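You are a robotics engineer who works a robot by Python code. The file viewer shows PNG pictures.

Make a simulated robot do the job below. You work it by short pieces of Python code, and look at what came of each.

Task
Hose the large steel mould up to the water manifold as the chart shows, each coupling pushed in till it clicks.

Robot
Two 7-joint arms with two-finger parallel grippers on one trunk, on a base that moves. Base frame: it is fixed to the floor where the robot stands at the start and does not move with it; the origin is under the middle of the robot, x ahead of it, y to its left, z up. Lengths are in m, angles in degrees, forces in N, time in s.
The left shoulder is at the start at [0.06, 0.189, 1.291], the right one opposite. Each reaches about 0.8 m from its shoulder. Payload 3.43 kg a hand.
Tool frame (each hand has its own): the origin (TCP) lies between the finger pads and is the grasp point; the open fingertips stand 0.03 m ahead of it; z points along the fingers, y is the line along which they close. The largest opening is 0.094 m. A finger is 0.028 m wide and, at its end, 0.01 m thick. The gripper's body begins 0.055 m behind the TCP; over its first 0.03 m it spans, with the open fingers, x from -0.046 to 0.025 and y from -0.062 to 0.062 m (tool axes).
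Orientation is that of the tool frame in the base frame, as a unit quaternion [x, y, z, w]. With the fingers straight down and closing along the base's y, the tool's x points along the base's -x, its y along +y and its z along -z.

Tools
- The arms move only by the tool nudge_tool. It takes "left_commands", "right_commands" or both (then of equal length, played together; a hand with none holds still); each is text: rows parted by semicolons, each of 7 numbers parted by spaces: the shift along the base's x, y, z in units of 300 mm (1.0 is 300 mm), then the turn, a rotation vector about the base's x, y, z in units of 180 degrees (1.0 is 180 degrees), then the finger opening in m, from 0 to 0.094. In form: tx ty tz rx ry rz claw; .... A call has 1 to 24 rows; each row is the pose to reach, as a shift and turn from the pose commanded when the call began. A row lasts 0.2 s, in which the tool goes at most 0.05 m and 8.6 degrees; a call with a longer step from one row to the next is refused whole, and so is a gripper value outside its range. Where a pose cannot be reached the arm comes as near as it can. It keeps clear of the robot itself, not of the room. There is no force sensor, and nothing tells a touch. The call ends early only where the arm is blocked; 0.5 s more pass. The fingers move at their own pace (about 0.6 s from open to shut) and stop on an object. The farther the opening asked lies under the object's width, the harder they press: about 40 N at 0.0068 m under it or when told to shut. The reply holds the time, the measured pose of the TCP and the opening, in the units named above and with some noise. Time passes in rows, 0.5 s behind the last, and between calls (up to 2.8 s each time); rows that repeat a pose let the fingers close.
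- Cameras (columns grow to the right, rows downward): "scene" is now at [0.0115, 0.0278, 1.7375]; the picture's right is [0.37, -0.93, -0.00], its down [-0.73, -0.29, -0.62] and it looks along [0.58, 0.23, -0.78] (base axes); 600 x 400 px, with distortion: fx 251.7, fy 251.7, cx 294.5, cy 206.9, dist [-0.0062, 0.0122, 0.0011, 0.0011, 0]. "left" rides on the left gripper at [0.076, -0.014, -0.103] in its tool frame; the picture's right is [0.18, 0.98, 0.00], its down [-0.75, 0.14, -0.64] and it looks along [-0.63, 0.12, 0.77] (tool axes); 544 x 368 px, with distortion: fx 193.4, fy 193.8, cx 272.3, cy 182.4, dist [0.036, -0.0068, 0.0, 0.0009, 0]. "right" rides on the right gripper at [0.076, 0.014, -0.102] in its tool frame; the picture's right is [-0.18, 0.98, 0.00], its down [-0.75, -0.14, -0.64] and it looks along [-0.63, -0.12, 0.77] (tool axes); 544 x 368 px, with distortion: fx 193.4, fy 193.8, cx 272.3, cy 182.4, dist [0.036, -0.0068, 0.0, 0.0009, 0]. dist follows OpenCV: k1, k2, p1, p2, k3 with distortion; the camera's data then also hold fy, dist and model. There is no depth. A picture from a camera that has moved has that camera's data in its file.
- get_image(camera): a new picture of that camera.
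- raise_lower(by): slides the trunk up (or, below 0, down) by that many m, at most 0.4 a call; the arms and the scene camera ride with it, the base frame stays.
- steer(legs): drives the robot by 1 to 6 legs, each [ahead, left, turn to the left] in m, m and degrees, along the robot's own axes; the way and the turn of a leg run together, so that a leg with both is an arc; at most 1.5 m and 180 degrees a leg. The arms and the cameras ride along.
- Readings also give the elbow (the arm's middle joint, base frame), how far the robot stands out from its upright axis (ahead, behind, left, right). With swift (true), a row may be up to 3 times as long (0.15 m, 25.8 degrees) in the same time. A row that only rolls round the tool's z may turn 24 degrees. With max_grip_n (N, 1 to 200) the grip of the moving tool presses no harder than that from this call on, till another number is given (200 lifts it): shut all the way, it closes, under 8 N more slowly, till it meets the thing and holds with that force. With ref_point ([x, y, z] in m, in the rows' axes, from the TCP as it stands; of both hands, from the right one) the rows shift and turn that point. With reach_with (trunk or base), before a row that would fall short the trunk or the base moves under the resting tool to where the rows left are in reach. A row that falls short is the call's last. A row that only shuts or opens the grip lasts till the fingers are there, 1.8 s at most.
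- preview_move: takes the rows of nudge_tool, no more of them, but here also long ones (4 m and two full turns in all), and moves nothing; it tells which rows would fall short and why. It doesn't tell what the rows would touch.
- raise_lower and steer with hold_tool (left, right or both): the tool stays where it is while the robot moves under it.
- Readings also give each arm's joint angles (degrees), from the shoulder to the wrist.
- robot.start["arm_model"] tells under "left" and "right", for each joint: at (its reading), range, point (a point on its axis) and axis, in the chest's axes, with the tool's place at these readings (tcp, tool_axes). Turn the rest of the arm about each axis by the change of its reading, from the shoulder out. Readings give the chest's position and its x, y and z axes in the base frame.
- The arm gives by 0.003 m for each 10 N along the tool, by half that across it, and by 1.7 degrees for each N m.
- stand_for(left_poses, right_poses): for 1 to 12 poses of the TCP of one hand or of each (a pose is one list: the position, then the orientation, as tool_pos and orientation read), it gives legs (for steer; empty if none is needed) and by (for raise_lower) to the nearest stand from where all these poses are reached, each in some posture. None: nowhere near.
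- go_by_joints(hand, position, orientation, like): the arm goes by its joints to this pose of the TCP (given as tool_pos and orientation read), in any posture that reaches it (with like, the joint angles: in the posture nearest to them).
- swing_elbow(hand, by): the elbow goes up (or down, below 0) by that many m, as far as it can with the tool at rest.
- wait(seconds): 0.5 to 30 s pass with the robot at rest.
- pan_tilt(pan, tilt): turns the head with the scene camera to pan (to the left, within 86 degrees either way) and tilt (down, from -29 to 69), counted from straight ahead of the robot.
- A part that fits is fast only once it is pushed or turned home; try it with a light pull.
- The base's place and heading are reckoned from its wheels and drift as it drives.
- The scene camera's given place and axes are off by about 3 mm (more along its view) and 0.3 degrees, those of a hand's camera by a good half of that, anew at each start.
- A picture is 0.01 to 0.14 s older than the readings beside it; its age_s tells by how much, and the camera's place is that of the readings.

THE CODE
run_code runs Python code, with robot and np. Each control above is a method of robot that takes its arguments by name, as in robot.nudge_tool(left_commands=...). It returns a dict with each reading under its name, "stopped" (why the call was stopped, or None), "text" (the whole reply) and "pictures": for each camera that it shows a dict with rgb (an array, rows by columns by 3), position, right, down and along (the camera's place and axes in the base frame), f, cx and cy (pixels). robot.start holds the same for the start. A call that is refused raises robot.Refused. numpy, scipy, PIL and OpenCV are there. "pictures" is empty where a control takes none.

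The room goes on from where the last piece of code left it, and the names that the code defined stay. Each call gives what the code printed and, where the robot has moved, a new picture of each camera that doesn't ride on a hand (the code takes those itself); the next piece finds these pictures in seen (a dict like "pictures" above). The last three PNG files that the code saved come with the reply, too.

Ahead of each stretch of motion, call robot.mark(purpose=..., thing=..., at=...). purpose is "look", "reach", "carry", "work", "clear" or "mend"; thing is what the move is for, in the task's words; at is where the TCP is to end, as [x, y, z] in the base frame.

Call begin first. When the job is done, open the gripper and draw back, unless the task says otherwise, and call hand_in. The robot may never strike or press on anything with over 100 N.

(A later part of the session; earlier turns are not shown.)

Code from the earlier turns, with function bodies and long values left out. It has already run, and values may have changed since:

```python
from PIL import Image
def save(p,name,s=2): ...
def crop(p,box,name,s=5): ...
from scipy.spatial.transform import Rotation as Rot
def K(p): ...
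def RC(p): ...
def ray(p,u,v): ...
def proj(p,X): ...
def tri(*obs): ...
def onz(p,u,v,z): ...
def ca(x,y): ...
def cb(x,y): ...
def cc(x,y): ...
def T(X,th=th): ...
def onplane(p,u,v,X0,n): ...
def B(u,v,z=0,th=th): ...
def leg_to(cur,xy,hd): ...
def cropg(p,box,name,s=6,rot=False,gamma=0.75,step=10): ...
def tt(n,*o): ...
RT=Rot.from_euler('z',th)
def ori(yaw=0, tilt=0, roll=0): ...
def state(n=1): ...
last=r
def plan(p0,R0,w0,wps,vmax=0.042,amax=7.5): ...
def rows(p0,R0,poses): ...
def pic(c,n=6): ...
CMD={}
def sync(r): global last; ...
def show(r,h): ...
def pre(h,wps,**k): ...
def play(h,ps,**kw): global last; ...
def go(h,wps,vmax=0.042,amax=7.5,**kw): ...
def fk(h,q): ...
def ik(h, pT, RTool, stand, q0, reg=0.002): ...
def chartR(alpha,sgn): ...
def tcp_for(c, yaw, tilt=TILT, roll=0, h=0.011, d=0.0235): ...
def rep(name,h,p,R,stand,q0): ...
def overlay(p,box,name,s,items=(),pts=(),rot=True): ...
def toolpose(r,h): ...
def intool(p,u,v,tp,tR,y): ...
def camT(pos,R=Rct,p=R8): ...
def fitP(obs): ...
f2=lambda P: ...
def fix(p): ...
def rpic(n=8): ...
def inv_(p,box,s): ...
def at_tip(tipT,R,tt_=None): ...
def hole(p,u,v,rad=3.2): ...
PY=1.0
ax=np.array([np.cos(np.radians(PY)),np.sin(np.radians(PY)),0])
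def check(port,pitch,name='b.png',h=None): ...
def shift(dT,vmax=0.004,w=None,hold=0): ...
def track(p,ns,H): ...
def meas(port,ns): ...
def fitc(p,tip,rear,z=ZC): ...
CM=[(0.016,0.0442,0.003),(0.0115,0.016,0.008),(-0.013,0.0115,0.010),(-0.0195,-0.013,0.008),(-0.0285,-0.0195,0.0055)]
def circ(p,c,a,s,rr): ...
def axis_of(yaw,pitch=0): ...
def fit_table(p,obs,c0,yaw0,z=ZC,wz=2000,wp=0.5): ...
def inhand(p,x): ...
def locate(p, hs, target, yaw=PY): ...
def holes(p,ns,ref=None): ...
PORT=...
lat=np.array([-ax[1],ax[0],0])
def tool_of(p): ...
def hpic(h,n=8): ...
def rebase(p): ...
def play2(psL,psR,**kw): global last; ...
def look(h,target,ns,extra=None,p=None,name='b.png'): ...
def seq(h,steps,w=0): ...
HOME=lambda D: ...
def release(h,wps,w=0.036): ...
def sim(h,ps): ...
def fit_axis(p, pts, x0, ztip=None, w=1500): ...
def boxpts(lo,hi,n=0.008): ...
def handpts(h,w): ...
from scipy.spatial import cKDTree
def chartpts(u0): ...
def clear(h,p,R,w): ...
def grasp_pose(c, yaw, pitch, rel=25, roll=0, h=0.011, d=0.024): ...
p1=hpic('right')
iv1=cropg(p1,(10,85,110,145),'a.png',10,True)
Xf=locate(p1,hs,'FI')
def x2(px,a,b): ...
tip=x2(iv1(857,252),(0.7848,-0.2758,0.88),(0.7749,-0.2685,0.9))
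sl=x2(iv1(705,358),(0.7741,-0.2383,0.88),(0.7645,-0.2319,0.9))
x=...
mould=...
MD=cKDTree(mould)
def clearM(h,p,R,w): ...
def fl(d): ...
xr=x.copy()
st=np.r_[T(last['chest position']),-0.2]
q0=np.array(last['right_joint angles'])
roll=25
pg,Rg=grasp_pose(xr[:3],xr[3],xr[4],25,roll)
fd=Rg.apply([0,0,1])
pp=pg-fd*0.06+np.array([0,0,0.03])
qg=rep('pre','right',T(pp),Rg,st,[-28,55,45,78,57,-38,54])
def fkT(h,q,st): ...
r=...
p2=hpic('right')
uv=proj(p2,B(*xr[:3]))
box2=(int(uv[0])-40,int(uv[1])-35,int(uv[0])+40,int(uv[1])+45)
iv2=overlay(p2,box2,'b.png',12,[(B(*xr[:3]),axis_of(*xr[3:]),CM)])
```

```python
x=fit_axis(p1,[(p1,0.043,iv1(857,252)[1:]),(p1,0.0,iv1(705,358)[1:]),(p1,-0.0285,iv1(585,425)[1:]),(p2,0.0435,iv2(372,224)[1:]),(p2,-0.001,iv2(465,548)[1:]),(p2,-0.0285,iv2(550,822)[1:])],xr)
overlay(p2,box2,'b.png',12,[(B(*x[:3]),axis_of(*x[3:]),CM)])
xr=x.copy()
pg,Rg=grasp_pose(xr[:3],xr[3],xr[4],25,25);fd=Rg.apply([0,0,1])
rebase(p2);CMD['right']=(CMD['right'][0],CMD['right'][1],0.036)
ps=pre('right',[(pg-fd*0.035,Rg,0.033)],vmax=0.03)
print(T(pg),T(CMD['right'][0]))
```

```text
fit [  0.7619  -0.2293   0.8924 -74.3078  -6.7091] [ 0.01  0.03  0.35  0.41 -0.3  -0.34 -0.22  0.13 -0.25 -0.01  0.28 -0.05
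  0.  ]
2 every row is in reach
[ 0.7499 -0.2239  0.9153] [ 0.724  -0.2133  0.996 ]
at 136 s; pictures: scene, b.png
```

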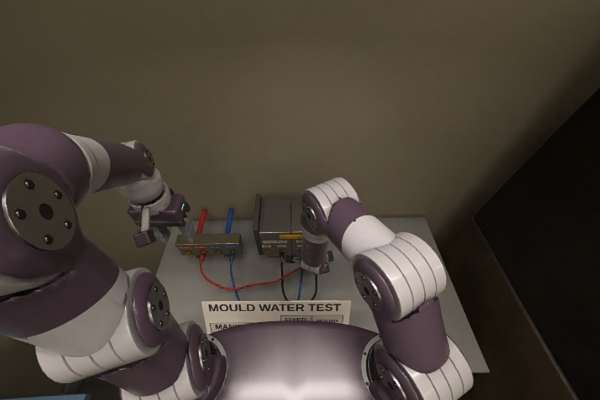

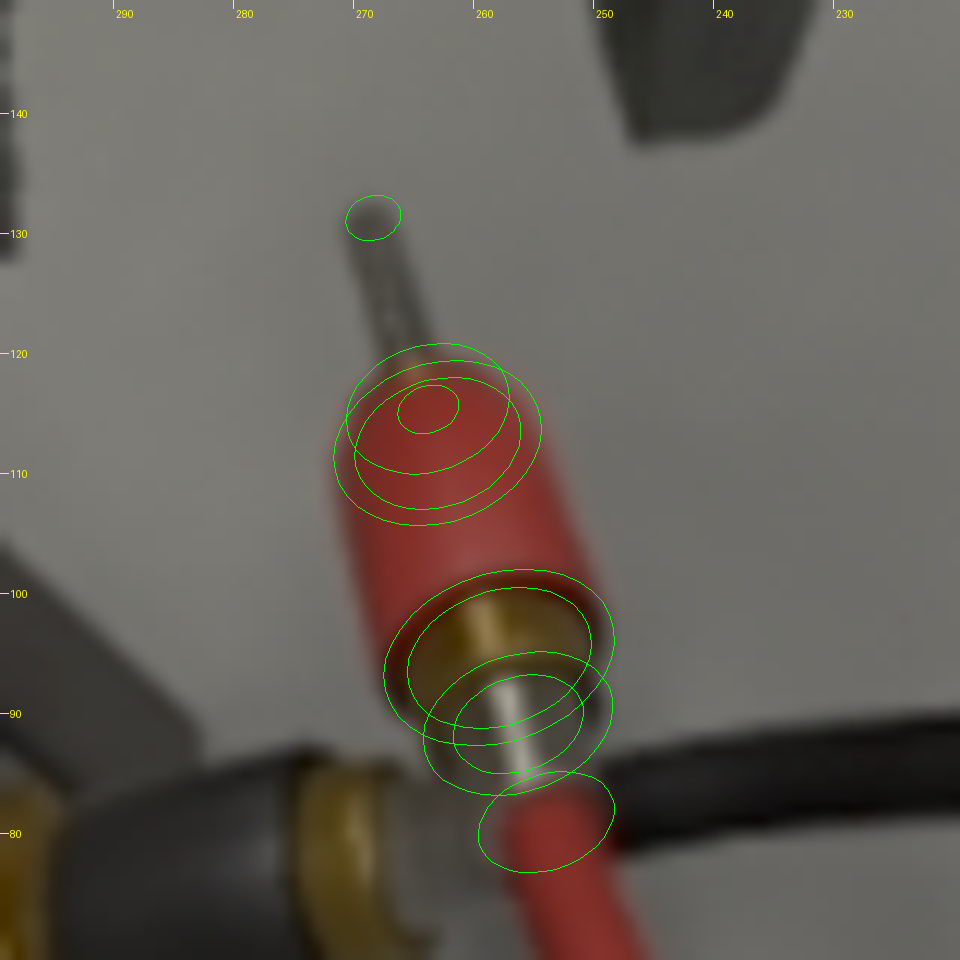

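```python
r=go('right',[(pg-fd*0.035,Rg,0.033),(pg-fd*0.02,Rg,0.033)],vmax=0.025)
p3=hpic('right')
uv=proj(p3,B(*xr[:3]));print(uv)
box3=(int(uv[0])-45,int(uv[1])-45,int(uv[0])+45,int(uv[1])+45)
blk=(B(*(PORT['MI']+[0.0003,0.0024,-0.0005]-ax*0.016)),B(*ax),CM[1:])
iv3=overlay(p3,box3,'b.png',11,[(B(*xr[:3]),axis_of(*xr[3:]),CM),blk])
cropg(p3,box3,'a.png',11,True,gamma=0.5);inhand(p3,xr)
```

```text
t 136.7 right T [ 0.7413 -0.2205  0.9313] yaw,tilt,roll [-77.5  17.8  24.6] w 0.0333 q [-25.2, 55.6, 46.0, 79.5, 48.8, -30.9, 58.2] elb [ 0.6184 -0.1867  1.3823] chest [ 0.3071 -0.1192  1.3578] stopped None
  err [ 0.0005 -0.0008 -0.0013] 0.33
[277.2428 140.3859]
centre [-0.0013  0.0018  0.0455] tip [-0.0413  0.002   0.0643] pitch 25.213005645004795 side 0.23121220172263093
at 137 s; pictures: scene, b.png, a.png
```

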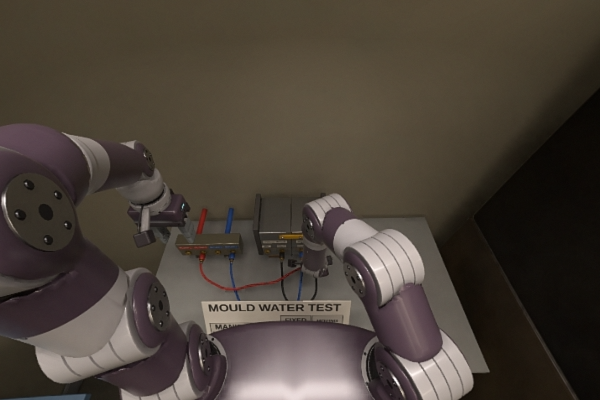

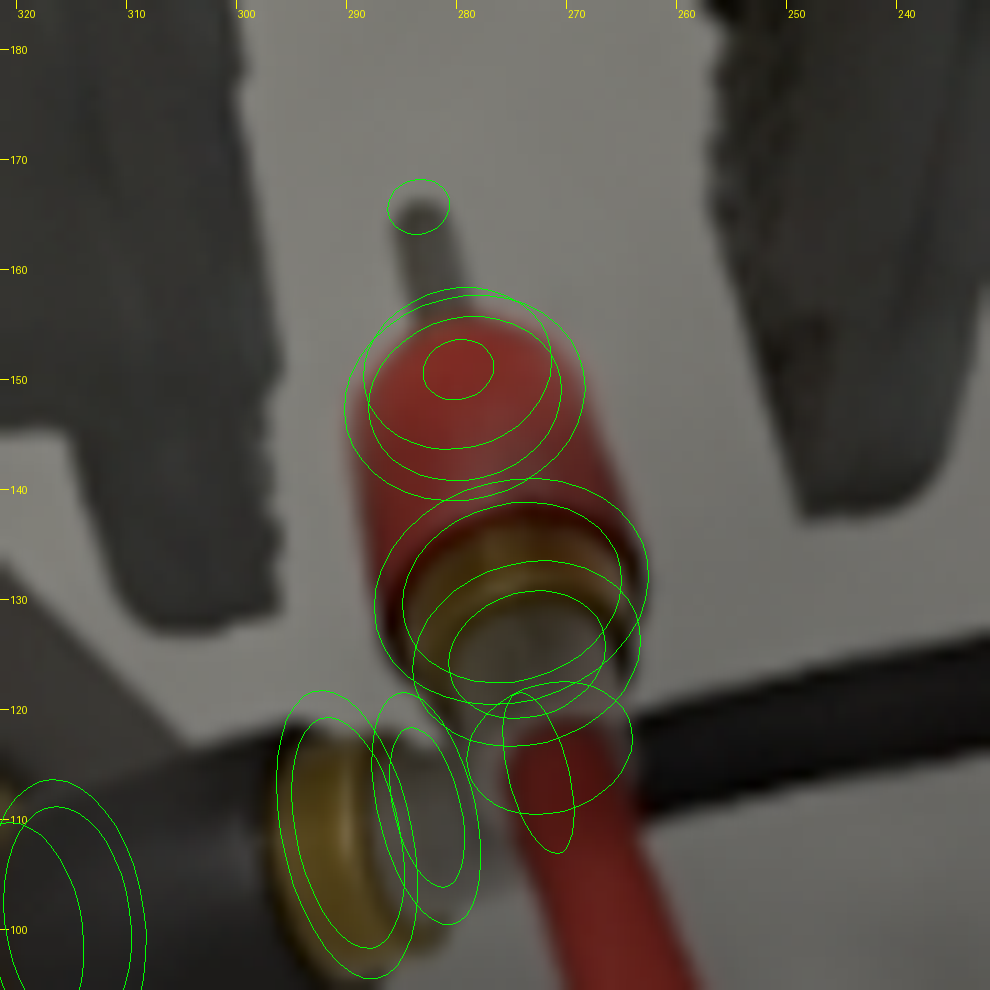

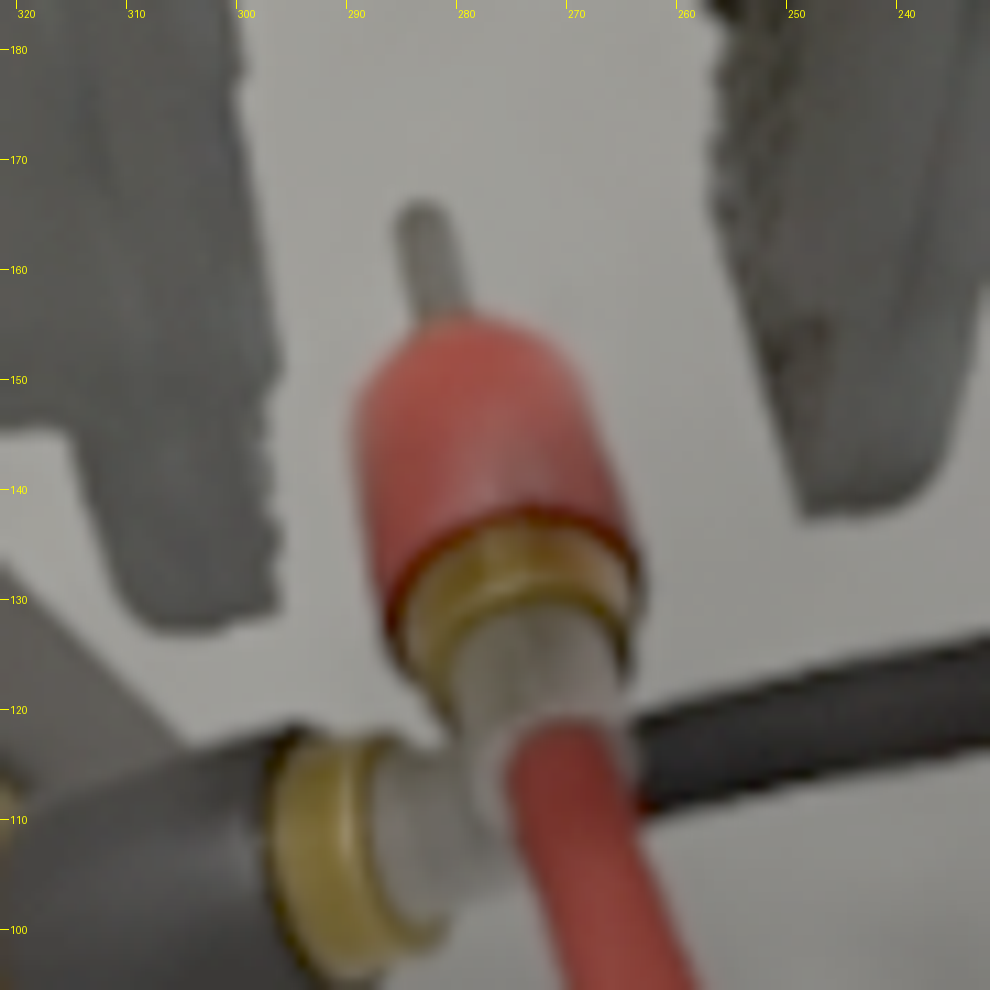

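```python
obs=dict(tip=iv3(421,198)[1:],slf=iv3(466,314)[1:],slr=iv3(514,500)[1:],fer=iv3(552,698)[1:])
for z_ in (0.889,0.8915,0.894):
    x=fit_table(p3,obs,xr[:3],xr[3],z=z_,wz=3000,wp=0.0);inhand(p3,x)
x=fit_axis(p1,[(p1,0.043,iv1(857,252)[1:]),(p1,0.0,iv1(705,358)[1:]),(p1,-0.0285,iv1(585,425)[1:]),(p2,0.0435,iv2(372,224)[1:]),(p2,-0.001,iv2(465,548)[1:]),(p2,-0.0285,iv2(550,822)[1:]),(p3,0.0435,iv3(422,223)[1:]),(p3,-0.0285,iv3(555,765)[1:])],xr)
inhand(p3,x)
overlay(p3,box3,'b.png',11,[(B(*x[:3]),axis_of(*x[3:]),CM)])
```

```text
fit [  0.7635  -0.2306   0.889  -74.5048  -5.7517] [ 0.03  0.02 -0.07 -0.11  0.05  0.22 -0.01 -0.12 -0.   -0.  ]
centre [-0.0018  0.0016  0.0495] tip [-0.0421  0.0019  0.0676] pitch 24.261957260645925 side 0.45602473029334967
fit [  0.7621  -0.2281   0.8915 -74.2466  -6.5695] [ 0.02 -0.09 -0.05  0.05  0.07  0.36 -0.03 -0.29 -0.02 -0.  ]
centre [0.0001 0.0018 0.0461] tip [-0.0399  0.0021  0.0649] pitch 25.111961719220997 side 0.34508191394664106
fit [  0.7607  -0.2256   0.894  -73.9879  -7.3842] [ 0.01 -0.2  -0.03  0.21  0.09  0.51 -0.04 -0.46 -0.03 -0.  ]
centre [0.0019 0.0021 0.0428] tip [-0.0378  0.0023  0.0621] pitch 25.959006561742093 side 0.23501534956482115
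fit [  0.7621  -0.2293   0.8917 -74.3353  -6.5636] [ 0.29 -0.2   0.68  0.14  0.06 -0.65 -0.31 -0.11 -0.38 -0.3   0.13 -0.38
  0.06  0.79  0.16  0.88  0.  ]
centre [-0.0012  0.0016  0.0462] tip [-0.0412  0.0018  0.0649] pitch 25.06948364594769 side 0.26758300702062277
at 137 s; pictures: b.png
```

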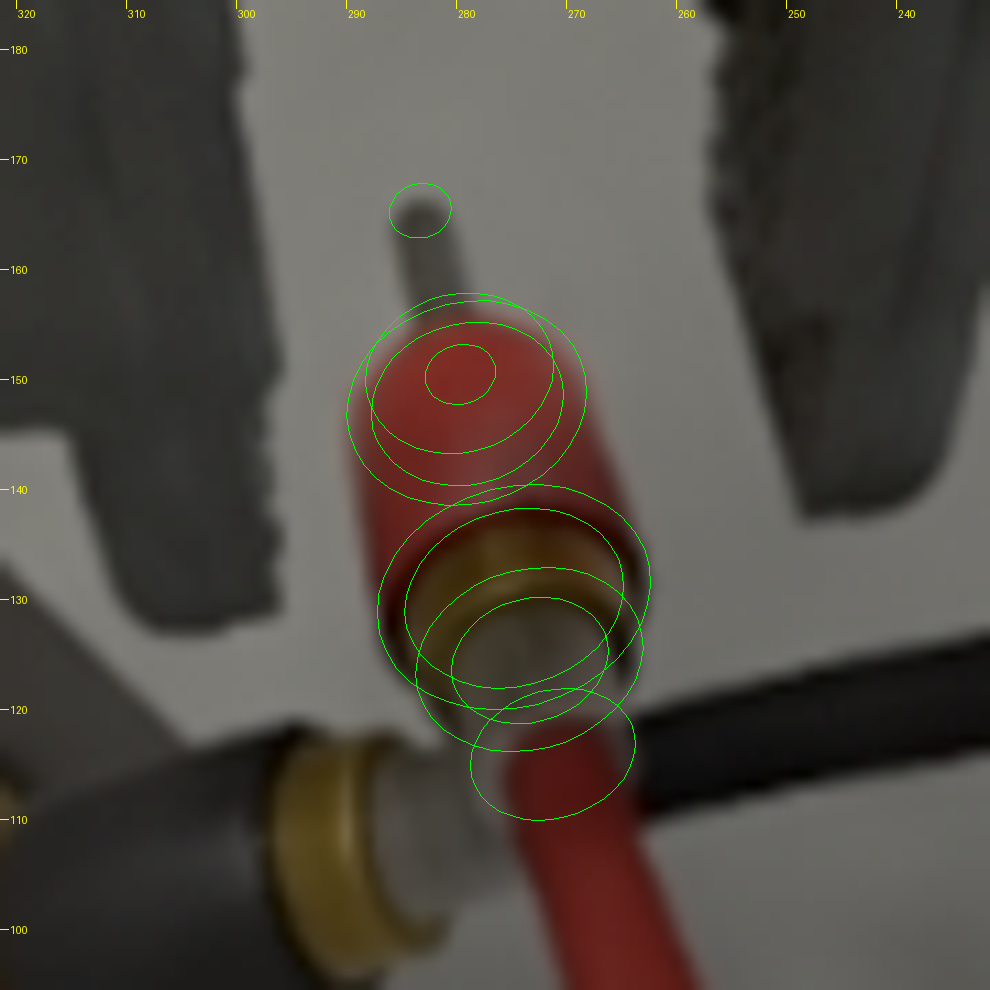

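```python
x=fit_table(p3,obs,xr[:3],xr[3],z=0.8908,wz=3000,wp=0.0);xr=x.copy()
rebase(p3)
pg,Rg=grasp_pose(xr[:3],xr[3],xr[4],25,28,h=0.0112,d=0.0236)
pg=pg+Rg.apply([0,-0.0004,0])
r=go('right',[(pg,Rg,0.030)],vmax=0.012)
p4=hpic('right')
box4=(230,105,320,195)
iv4=overlay(p4,box4,'b.png',11,[(B(*xr[:3]),axis_of(*xr[3:]),CM)]);inhand(p4,xr)
```

```text
fit [  0.7625  -0.2288   0.8908 -74.3189  -6.3409] [ 0.03 -0.06 -0.05  0.    0.06  0.32 -0.02 -0.24 -0.01 -0.  ]
t 137.5 right T [ 0.749  -0.2254  0.9132] yaw,tilt,roll [-77.6  17.9  27.8] w 0.0306 q [-24.0, 59.4, 47.5, 74.5, 44.6, -33.7, 61.8] elb [ 0.6208 -0.1956  1.3569] chest [ 0.3066 -0.1192  1.3578] stopped None
  err [-0.0001 -0.002   0.0006] 0.11
centre [ 0.0019 -0.0002  0.0281] tip [-0.0381 -0.0002  0.0468] pitch 25.018355877105076 side -0.10035451345383974
at 137 s; pictures: scene, b.png
```

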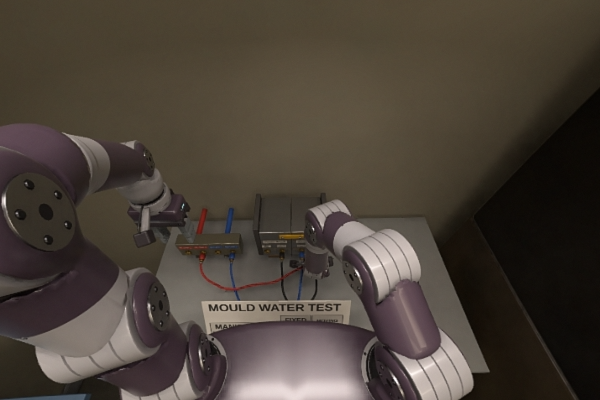

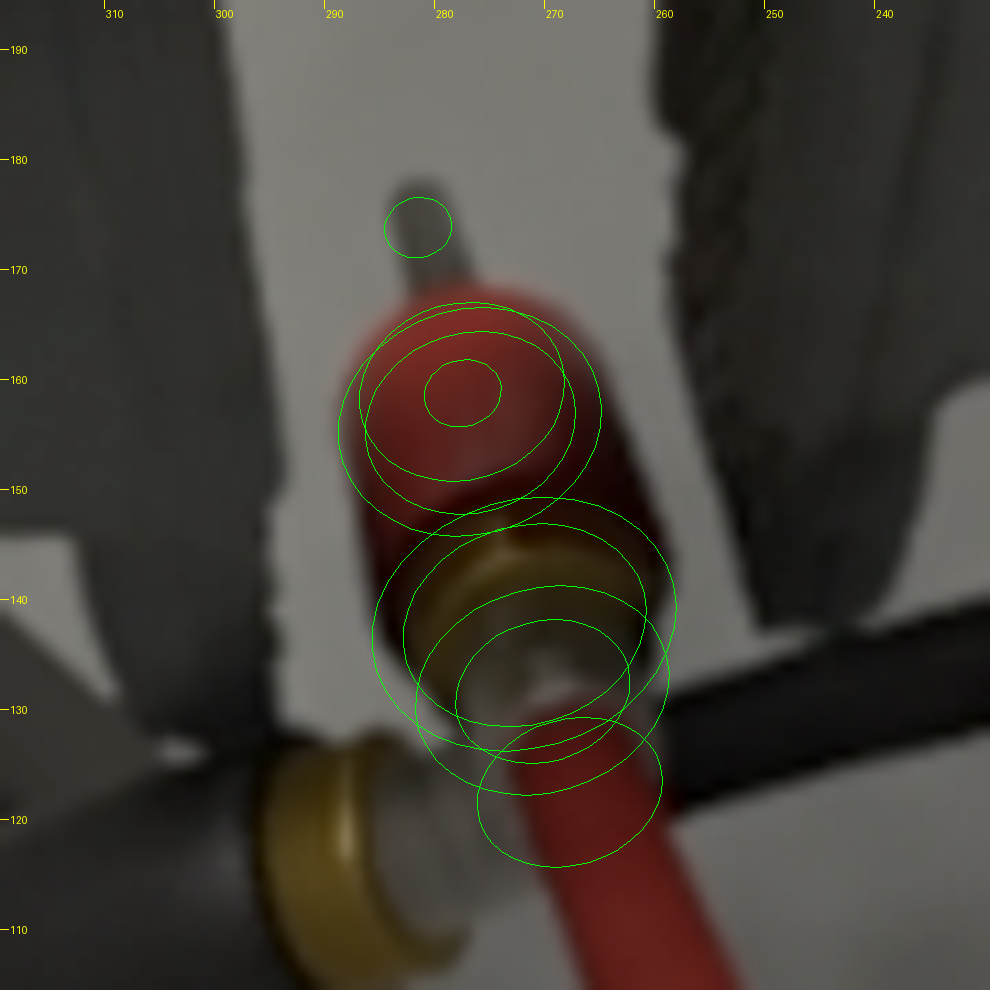

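```python
p0,R0,_=CMD['right']
r=play('right',[(p0,R0,0.0)])
print(r['right_claw'] if 'right_claw' in r else [k for k in r if 'right' in k])
p5=hpic('right')
iv5=cropg(p5,box4,'b.png',11,True,gamma=0.55)
```

```text
t 138.0 right T [ 0.7512 -0.2264  0.9137] yaw,tilt,roll [-77.5  18.   27.8] w 0.0191 q [-24.0, 59.6, 47.3, 74.4, 44.9, -33.6, 61.5] elb [ 0.6208 -0.1956  1.3569] chest [ 0.3088 -0.1199  1.356 ] stopped None
  err [ 0.0021 -0.003   0.0011] 0.18
['right_tool_pos', 'right_orientation', 'right_width', 'right_joint angles', 'right_elbow', "right joints allow a turn about the tool's z of"]
at 138 s; pictures: scene, b.png
```

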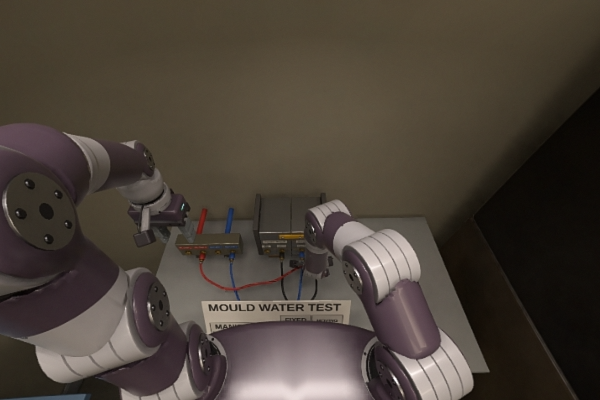

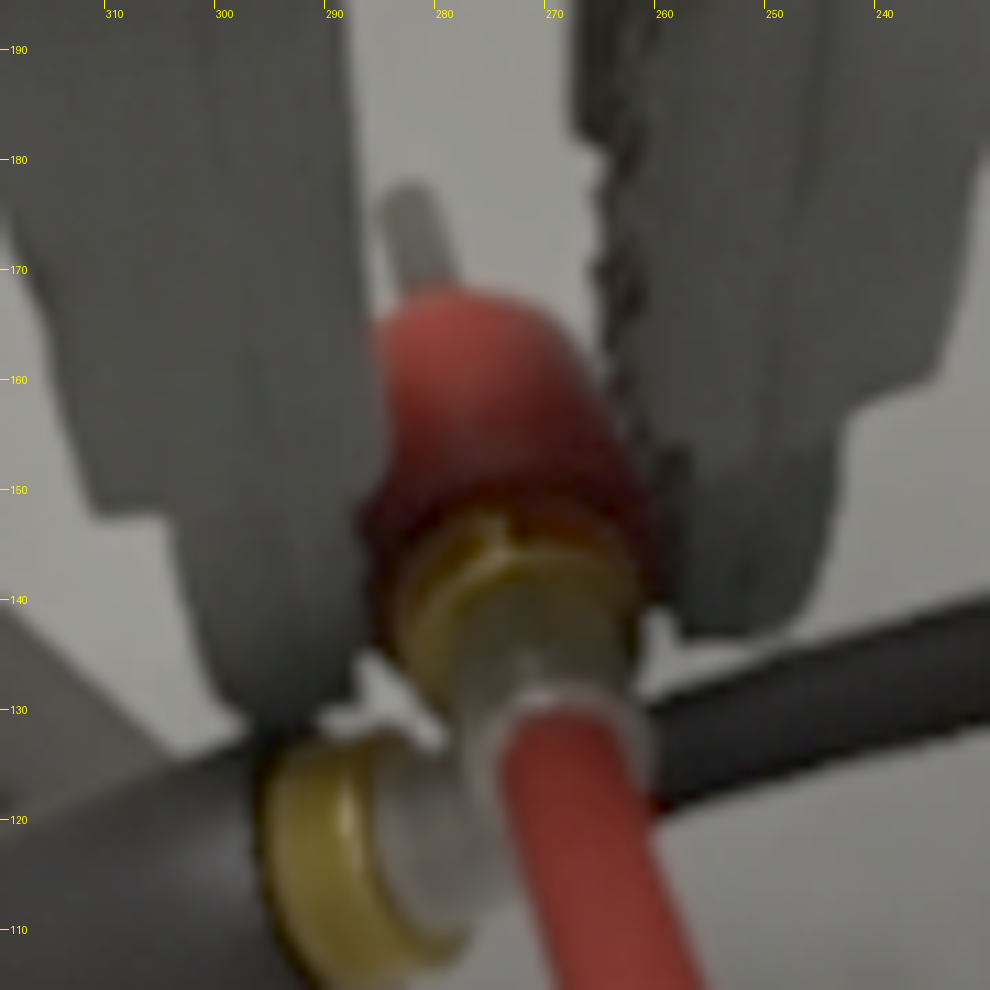

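```python
obs=dict(tip=iv5(410,181)[1:],slf=iv5(462,290)[1:],slr=iv5(521,488)[1:],fer=iv5(558,688)[1:])
for z_ in (0.889,0.8908,0.8925):
    x=fit_table(p5,obs,xr[:3],xr[3],z=z_,wz=3000,wp=0.0);inhand(p5,x)
PIT=25.0;TIPT=np.array([-0.0398,0.0005,0.0459])
port=Xf.copy()+[0,0.001,0.0005];Rp=ori(PY,PIT,4)
p0,R0,_=CMD['right'];fd=R0.apply([0,0,1])
wps=[(p0-fd*0.025+np.array([0,0,0.008]),R0,0.0),(B(0.72,-0.185,0.985),ori(-62,20,20),0.0),(B(0.705,-0.09,0.99),ori(-25,23,9),0.0),(B(0.708,-0.02,0.955),ori(-3,25,4),0.0),(at_tip(port-ax*0.026,Rp),Rp,0.0)]
ps=pre('right',wps,vmax=0.036);sim('right',ps)
for P_,R_,w in ps:
    c1=fl(clear('right',P_,R_,0.02));c2=clearM('right',P_,R_,0.02)
    print(T(P_).round(3),'chart',min(v for k,v in c1.items() if k!='zmin'),'mould',min(c2.values()),c1['zmin'],'tip',T(P_+R_.apply(TIPT)).round(3))
```

```text
fit [  0.7655  -0.2311   0.889  -74.8576  -4.6572] [-0.08 -0.02 -0.04 -0.21  0.46  0.83 -0.29 -0.54 -0.03 -0.  ]
centre [-0.0013 -0.0002  0.0308] tip [-0.0419  0.      0.0483] pitch 23.2265613730693 side 0.2779758739993276
fit [  0.7644  -0.229    0.8908 -74.6387  -5.3034] [-0.09 -0.12 -0.02 -0.07  0.48  0.97 -0.31 -0.68 -0.05 -0.  ]
centre [0.0003 0.0001 0.0283] tip [-0.0401  0.0002  0.0463] pitch 23.89935777218043 side 0.16627467421650552
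fit [  0.7634  -0.2271   0.8925 -74.4314  -5.9124] [-0.1  -0.22 -0.    0.06  0.5   1.1  -0.32 -0.82 -0.06 -0.  ]
centre [0.0017 0.0003 0.026 ] tip [-0.0385  0.0004  0.0444] pitch 24.53383330009252 side 0.061614426888061506
14 every row is in reach
[-26  56  48  78  46 -34  62] 0.0 0.0 [ 0.62 -0.19  1.37] [ 0.64 -0.18  1.1 ] [ 0.74 -0.22  0.93]
[-27  50  49  84  46 -33  60] 0.0 0.0 [ 0.61 -0.18  1.4 ] [ 0.63 -0.17  1.13] [ 0.73 -0.21  0.96]
[-29  46  46  89  47 -30  53] 0.0 0.0 [ 0.6  -0.18  1.43] [ 0.63 -0.16  1.16] [ 0.72 -0.2   0.98]
[-32  45  44  92  49 -28  46] 0.0 0.0 [ 0.6  -0.17  1.44] [ 0.63 -0.15  1.17] [ 0.72 -0.18  0.99]
[-34  45  42  92  49 -27  41] 0.0 0.0 [ 0.59 -0.16  1.44] [ 0.62 -0.14  1.17] [ 0.71 -0.17  0.99]
[-36  46  40  93  49 -27  36] 0.0 0.0 [ 0.59 -0.15  1.44] [ 0.62 -0.13  1.17] [ 0.71 -0.15  0.99]
[-38  47  38  93  50 -25  29] 0.0 0.0 [ 0.59 -0.14  1.44] [ 0.62 -0.11  1.17] [ 0.71 -0.13  0.99]
[-40  49  35  94  51 -24  22] 0.0 0.0 [ 0.58 -0.13  1.44] [ 0.62 -0.1   1.17] [ 0.71 -0.11  0.99]
[-42  51  31  94  54 -22  14] 0.0 0.0 [ 0.58 -0.12  1.44] [ 0.62 -0.08  1.18] [ 0.71 -0.09  0.99]
[-45  54  28  93  56 -21   8] 0.0 0.0 [ 0.57 -0.11  1.44] [ 0.62 -0.06  1.17] [ 0.7  -0.07  0.99]
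[-47  59  24  90  58 -21   0] 0.0 0.0 [ 0.57 -0.09  1.42] [ 0.62 -0.04  1.16] [ 0.7  -0.04  0.97]
[-48  64  21  87  58 -20  -7] 0.0 0.0 [ 0.57 -0.08  1.41] [ 0.62 -0.03  1.14] [ 0.71 -0.02  0.96]
[-48  71  19  80  57 -19  -9] 0.0 0.0 [ 0.58 -0.08  1.37] [ 0.63 -0.02  1.11] [ 0.72 -0.01  0.93]
[-47  74  19  77  56 -18 -10] 0.0 0.0 [ 0.58 -0.08  1.36] [ 0.63 -0.02  1.1 ] [ 0.72 -0.01  0.91]
[ 0.743 -0.221  0.928] chart 0.04 mould 0.027 0.89 tip [ 0.769 -0.268  0.901]
[ 0.731 -0.213  0.956] chart 0.04 mould 0.039 0.9176 tip [ 0.759 -0.26   0.928]
[ 0.724 -0.198  0.978] chart 0.055 mould 0.052 0.9394 tip [ 0.756 -0.242  0.95 ]
[ 0.719 -0.181  0.985] chart 0.06 mould 0.058 0.9477 tip [ 0.754 -0.222  0.958]
[ 0.714 -0.165  0.987] chart 0.059 mould 0.063 0.9496 tip [ 0.754 -0.203  0.96 ]
[ 0.711 -0.148  0.988] chart 0.051 mould 0.066 0.9512 tip [ 0.754 -0.181  0.962]
[ 0.708 -0.129  0.989] chart 0.041 mould 0.069 0.9525 tip [ 0.755 -0.158  0.963]
[ 0.706 -0.11   0.99 ] chart 0.033 mould 0.072 0.9535 tip [ 0.755 -0.134  0.964]
[ 0.705 -0.091  0.99 ] chart 0.026 mould 0.075 0.9542 tip [ 0.756 -0.109  0.964]
[ 0.704 -0.067  0.986] chart 0.024 mould 0.077 0.9502 tip [ 0.758 -0.08   0.96 ]
[ 0.705 -0.042  0.974] chart 0.026 mould 0.078 0.9388 tip [ 0.759 -0.049  0.949]
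[ 0.707 -0.022  0.957] chart 0.035 mould 0.072 0.9229 tip [ 0.763 -0.023  0.933]
[ 0.715 -0.012  0.927] chart 0.03 mould 0.063 0.893 tip [ 0.771 -0.01   0.903]
[ 0.72  -0.01   0.911] chart 0.032 mould 0.058 0.8764 tip [ 0.775 -0.007  0.886]
at 138 s; pictures: scene
```

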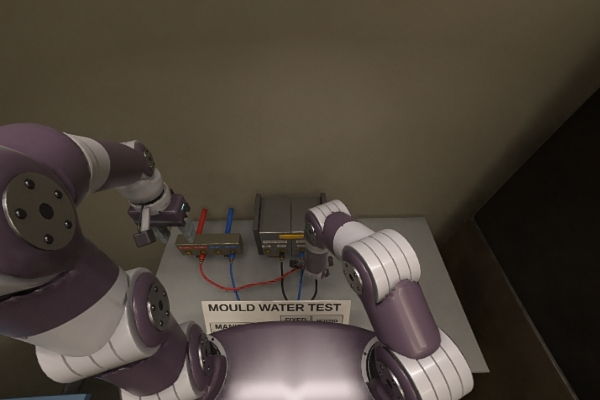

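```python
PIT=24.3;TIPT=np.array([-0.0396,0.0004,0.0457]);Rp=ori(PY,PIT,3)
wps=[(p0-fd*0.025+np.array([0,0,0.008]),R0,0.0),(B(0.724,-0.185,0.978),ori(-62,20,20),0.0),(B(0.716,-0.09,0.978),ori(-25,23,9),0.0),(B(0.716,-0.02,0.952),ori(-3,24,3),0.0),(at_tip(port-ax*0.026,Rp),Rp,0.0)]
ps=pre('right',wps,vmax=0.034)
robot.mark(purpose='carry',thing='red hose coupling to mould FIXED HALF IN',at=[float(v) for v in ps[-1][0]])
r=play('right',ps)
p=hpic('right')
Image.fromarray(p['rgb'].astype(np.uint8)).resize((1088,736),Image.LANCZOS).rotate(180).save('a.png')
iv=cropg(p,(255,115,305,205),'b.png',11,True,gamma=0.5)
```

```text
14 every row is in reach
t 141.4 right T [ 0.7232 -0.0122  0.9116] yaw,tilt,roll [ 0.9 24.2  2.9] w 0.0191 q [-46.4, 74.6, 17.0, 78.0, 59.5, -17.4, -14.8] elb [ 0.5812 -0.0833  1.3593] chest [ 0.3076 -0.1186  1.356 ] stopped None
  err [ 0.0027 -0.003   0.0002] 0.18
at 141 s; pictures: scene, a.png, b.png
```

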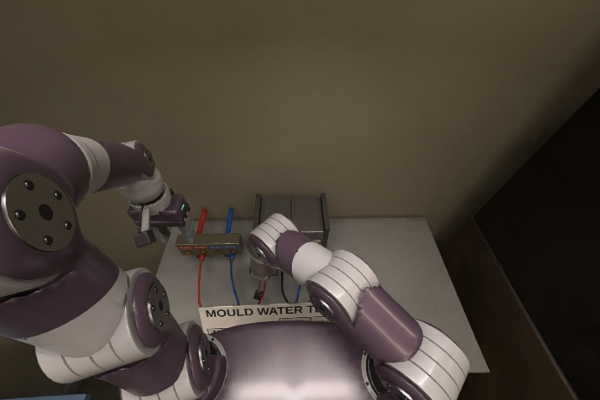

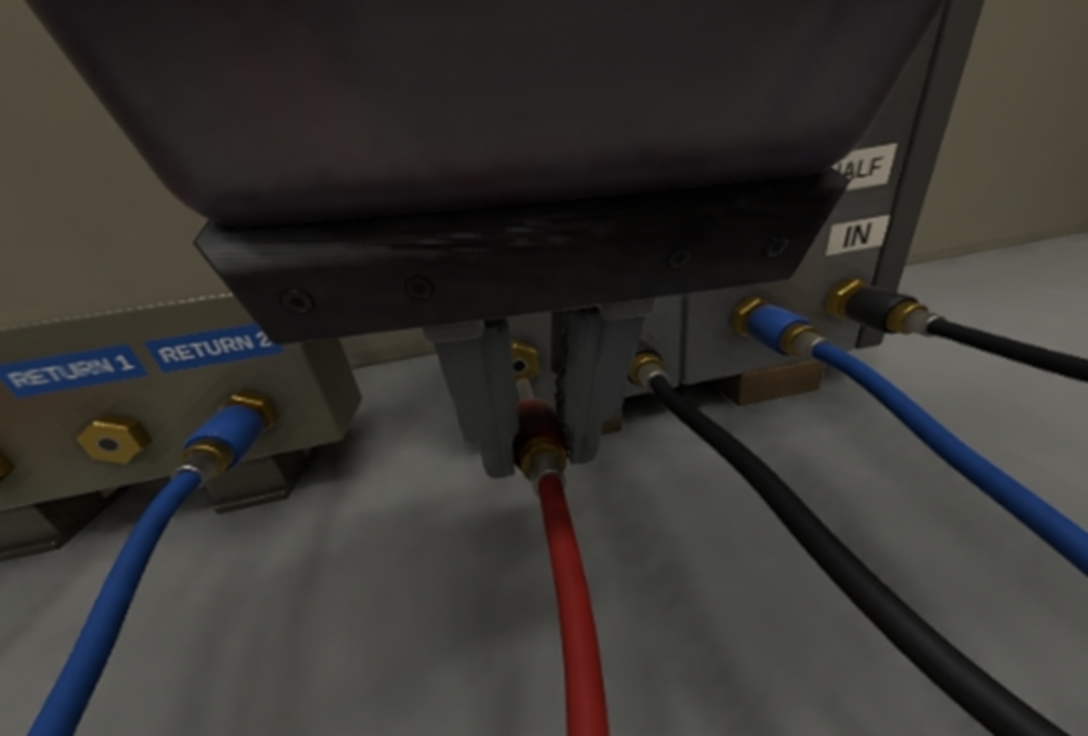

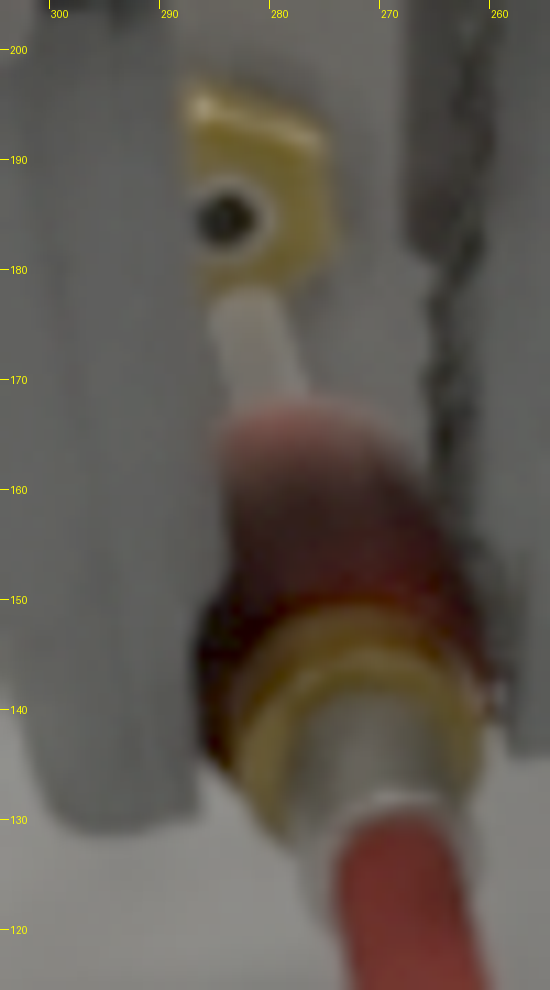

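```python
_,X,d=look('right','FI',['R1','FI'],p=p)
```

```text
locate FI [ 0.7998 -0.0082  0.8859] [-0.01 -0.05  0.01  0.05]
  depth -0.0238 side 0.0008 up 0.0017 axis [ 0.9999  0.016  -0.0044] lag [-0.0008  0.0013 -0.0017]
at 141 s; pictures: b.png
```

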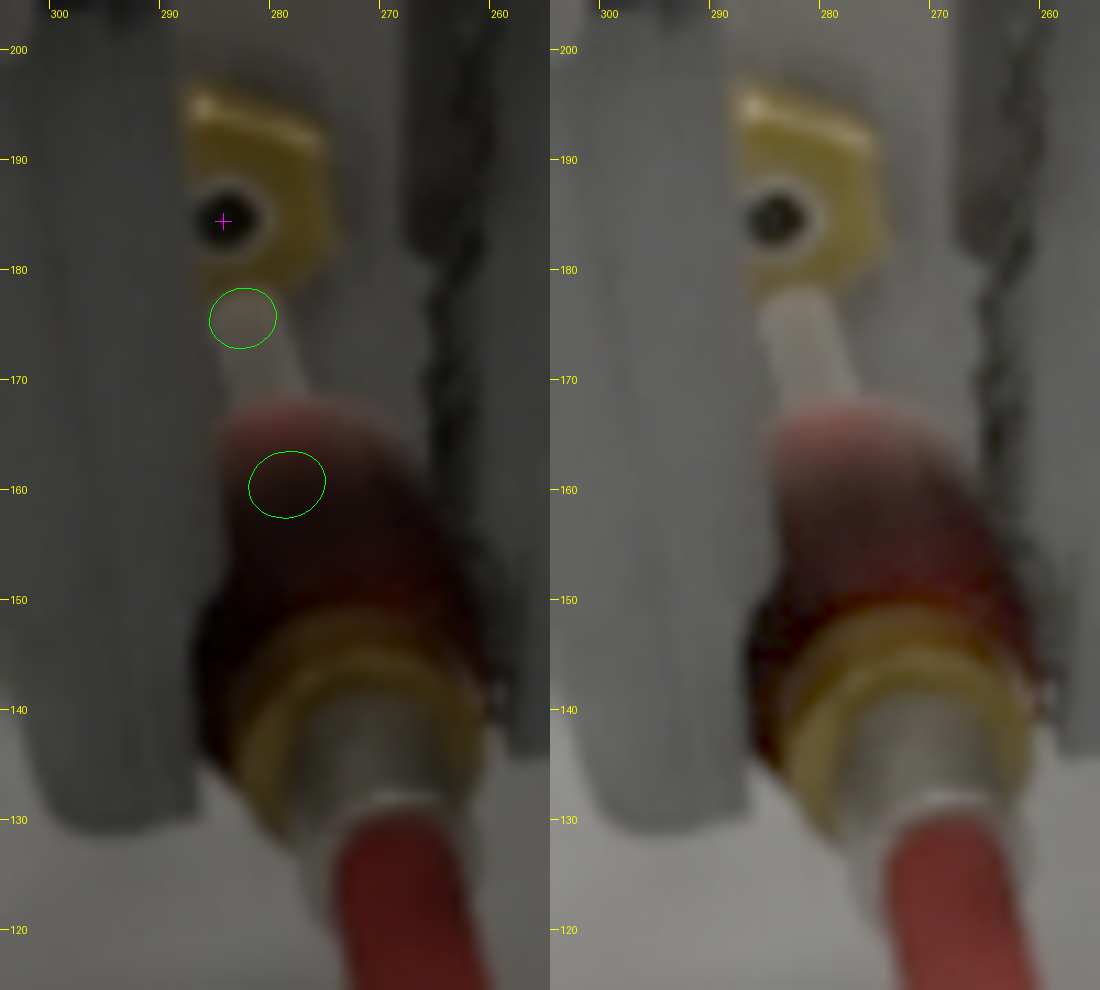

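```python
port=X.copy();rebase(p)
tgt=at_tip(port-ax*0.005,Rp)
robot.mark(purpose='work',thing='push red hose coupling into mould FIXED HALF IN',at=[float(v) for v in at_tip(port+ax*0.028,Rp)])
r=go('right',[(tgt,Rp,0.0)],vmax=0.012)
p,X,d=look('right','FI',['R1'])
s2=pic('scene');iv=cropg(s2,(160,230,380,350),'a.png',5)
```

```text
t 142.1 right T [ 0.7409 -0.0121  0.9103] yaw,tilt,roll [ 1.3 24.5  2.9] w 0.0191 q [-44.6, 77.4, 13.6, 76.5, 62.4, -16.4, -20.1] elb [ 0.5898 -0.0901  1.3537] chest [ 0.3079 -0.1186  1.356 ] stopped None
  err [ 0.001  -0.0012 -0.0009] 0.38
locate FI [ 0.8006 -0.0082  0.8881] [0. 0.]
  depth -0.0047 side 0.0009 up -0.0009 axis [0.9997 0.0222 0.0052] lag [-0.001  -0.0006 -0.001 ]
at 142 s; pictures: scene, b.png, a.png
```

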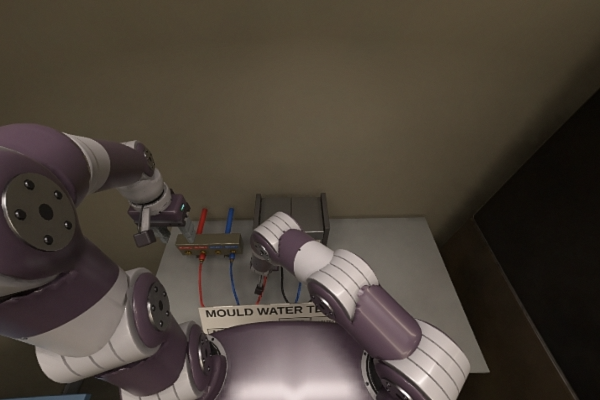

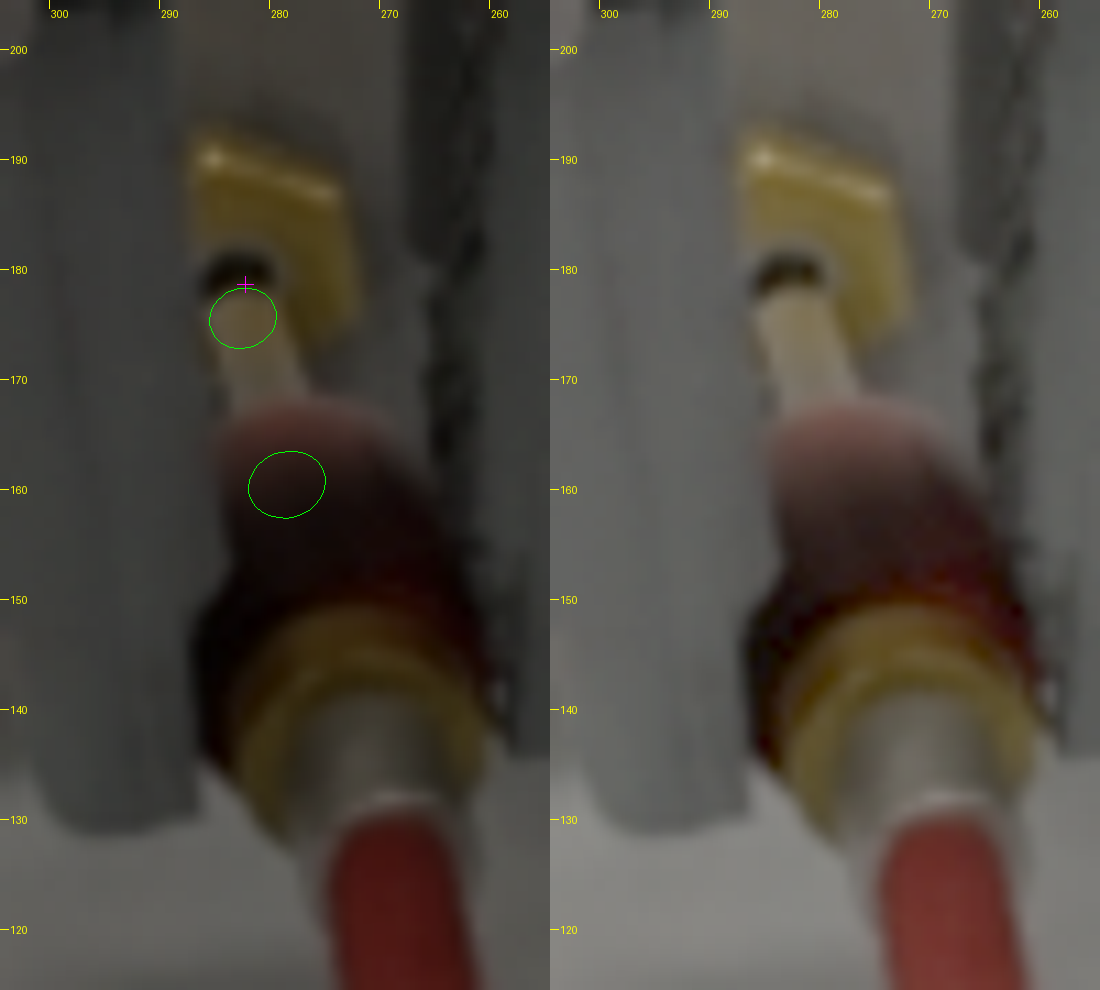

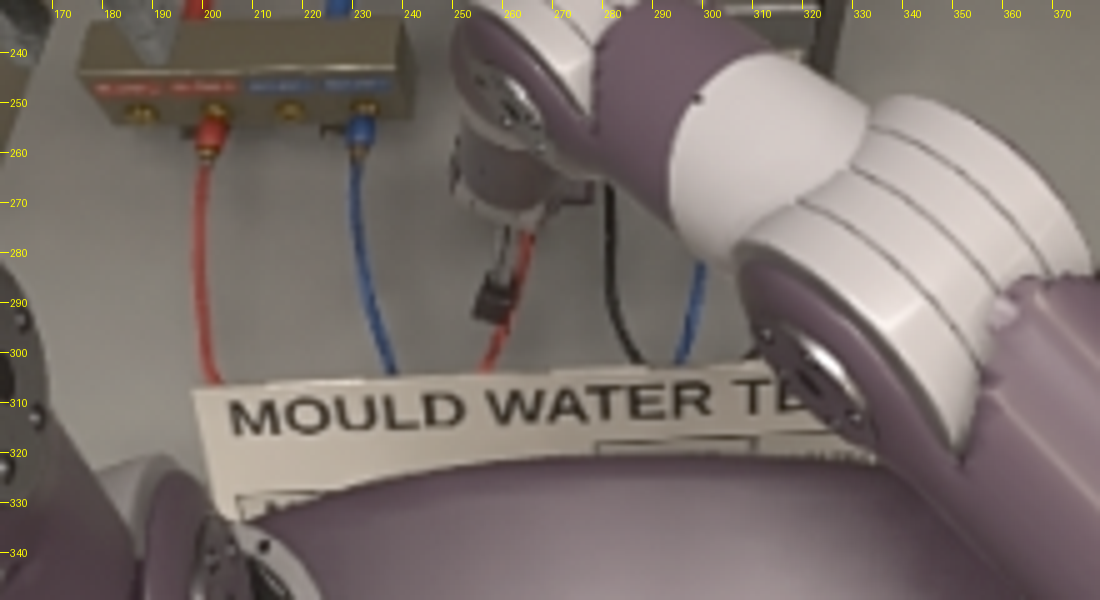

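```python
r=seq('right',[(0.002,-0.0004,0.0007),(0.005,-0.0004,0.0007),(0.008,-0.0004,0.0007),(0.0125,-0.0004,0.0007)])
p,X,d=look('right','FI',['R1'])
```

```text
t 143.3 right T [ 0.7523 -0.0101  0.9106] yaw,tilt,roll [ 1.2 24.5  3. ] w 0.0191 q [-43.5, 79.2, 10.7, 76.0, 65.7, -15.5, -24.6] elb [ 0.5969 -0.0924  1.3503] chest [ 0.3078 -0.1185  1.356 ] stopped None
  err [-0.0002  0.001  -0.0013] 0.32
locate FI [ 0.8004 -0.0095  0.8853] [-0. -0.]
  depth 0.0071 side 0.0013 up 0.0002 axis [0.9998 0.0211 0.0034] lag [-0.0001 -0.0002  0.0013]
at 143 s; pictures: scene, b.png
```

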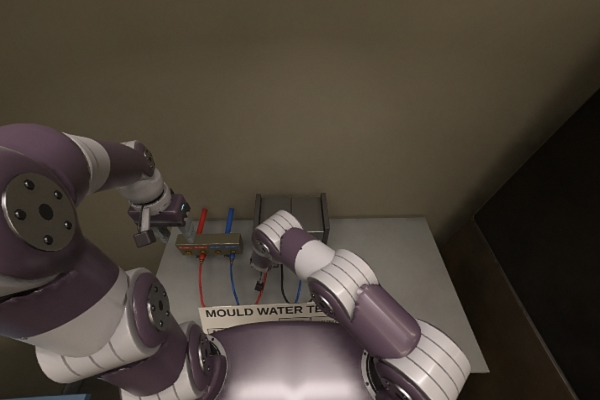

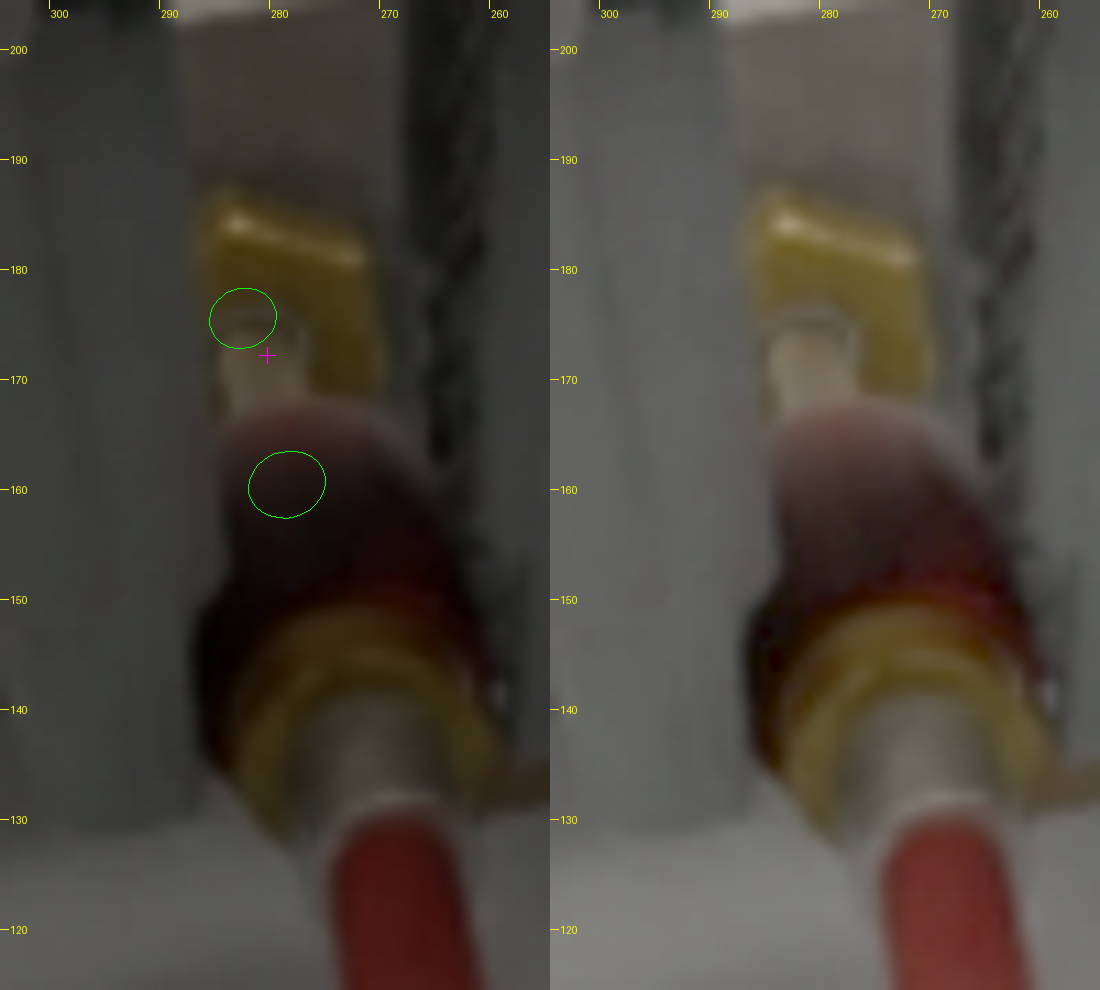

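```python
r=seq('right',[(a,-0.0004,0) for a,_,_ in HOME(0.0285)])
p,X,d=look('right','FI',['R1'])
Image.fromarray(p['rgb'].astype(np.uint8)).resize((1088,736),Image.LANCZOS).rotate(180).save('a.png')
```

```text
t 145.1 right T [ 0.7753 -0.0102  0.911 ] yaw,tilt,roll [ 1.5 23.8  3. ] w 0.0191 q [-41.0, 84.4, 2.5, 75.4, 77.1, -13.0, -39.0] elb [ 0.6061 -0.1032  1.3488] chest [ 0.3059 -0.1192  1.3566] stopped None
  err [-0.0056  0.0009 -0.0009] 0.7
Traceback (most recent call last):
  File "code118", line 2, in <module>
    p,X,d=look('right','FI',['R1'])
          ~~~~^^^^^^^^^^^^^^^^^^^^^
  File "code66", line 4, in look
    X=locate(p,hs,target);tp,tR=tool_of(p);tip=tp+tR.apply(TIPT);a0=tR.apply([-np.cos(np.radians(PIT)),0,np.sin(np.radians(PIT))])
  File "code52", line 10, in locate
    s=least_squares(f,PORT[target],x_scale=0.001);print('locate',target,s.x,s.fun.round(2));return s.x
  File "code52", line 9, in f
    def f(x):return np.concatenate([proj(p,B(*(x+lat*(V[n]-V[target]))))-np.array(uv) for n,uv in hs.items()])
                    ~~~~~~~~~~~~~~^^^^^^^^^^^^^^^^^^^^^^^^^^^^^^^^^^^^^^^^^^^^^^^^^^^^^^^^^^^^^^^^^^^^^^^^^^^^
ValueError: need at least one array to concatenate
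at 145 s; pictures: scene
```

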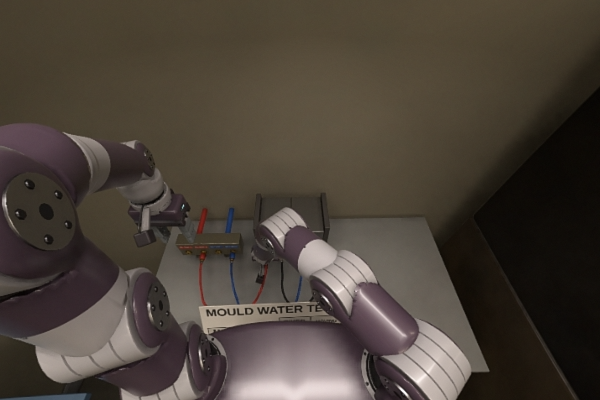

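```python
def seat(h,name='b.png'):
    p=hpic(h);tp,tR=tool_of(p);tip=tp+tR.apply(TIPT);d=T(tip)-port
    print('depth %.4f side %.4f up %.4f'%(d@ax,d@lat,d[2]),'lag',T(CMD[h][0]-tp));return p
pin=seat('right')
Image.fromarray(pin['rgb'].astype(np.uint8)).resize((1088,736),Image.LANCZOS).rotate(180).save('a.png')
iv=cropg(pin,(255,115,305,205),'b.png',11,True,gamma=0.5)
```

```text
depth 0.0295 side 0.0016 up 0.0009 lag [ 0.0063 -0.0018 -0.0005]
at 145 s; pictures: a.png, b.png
```

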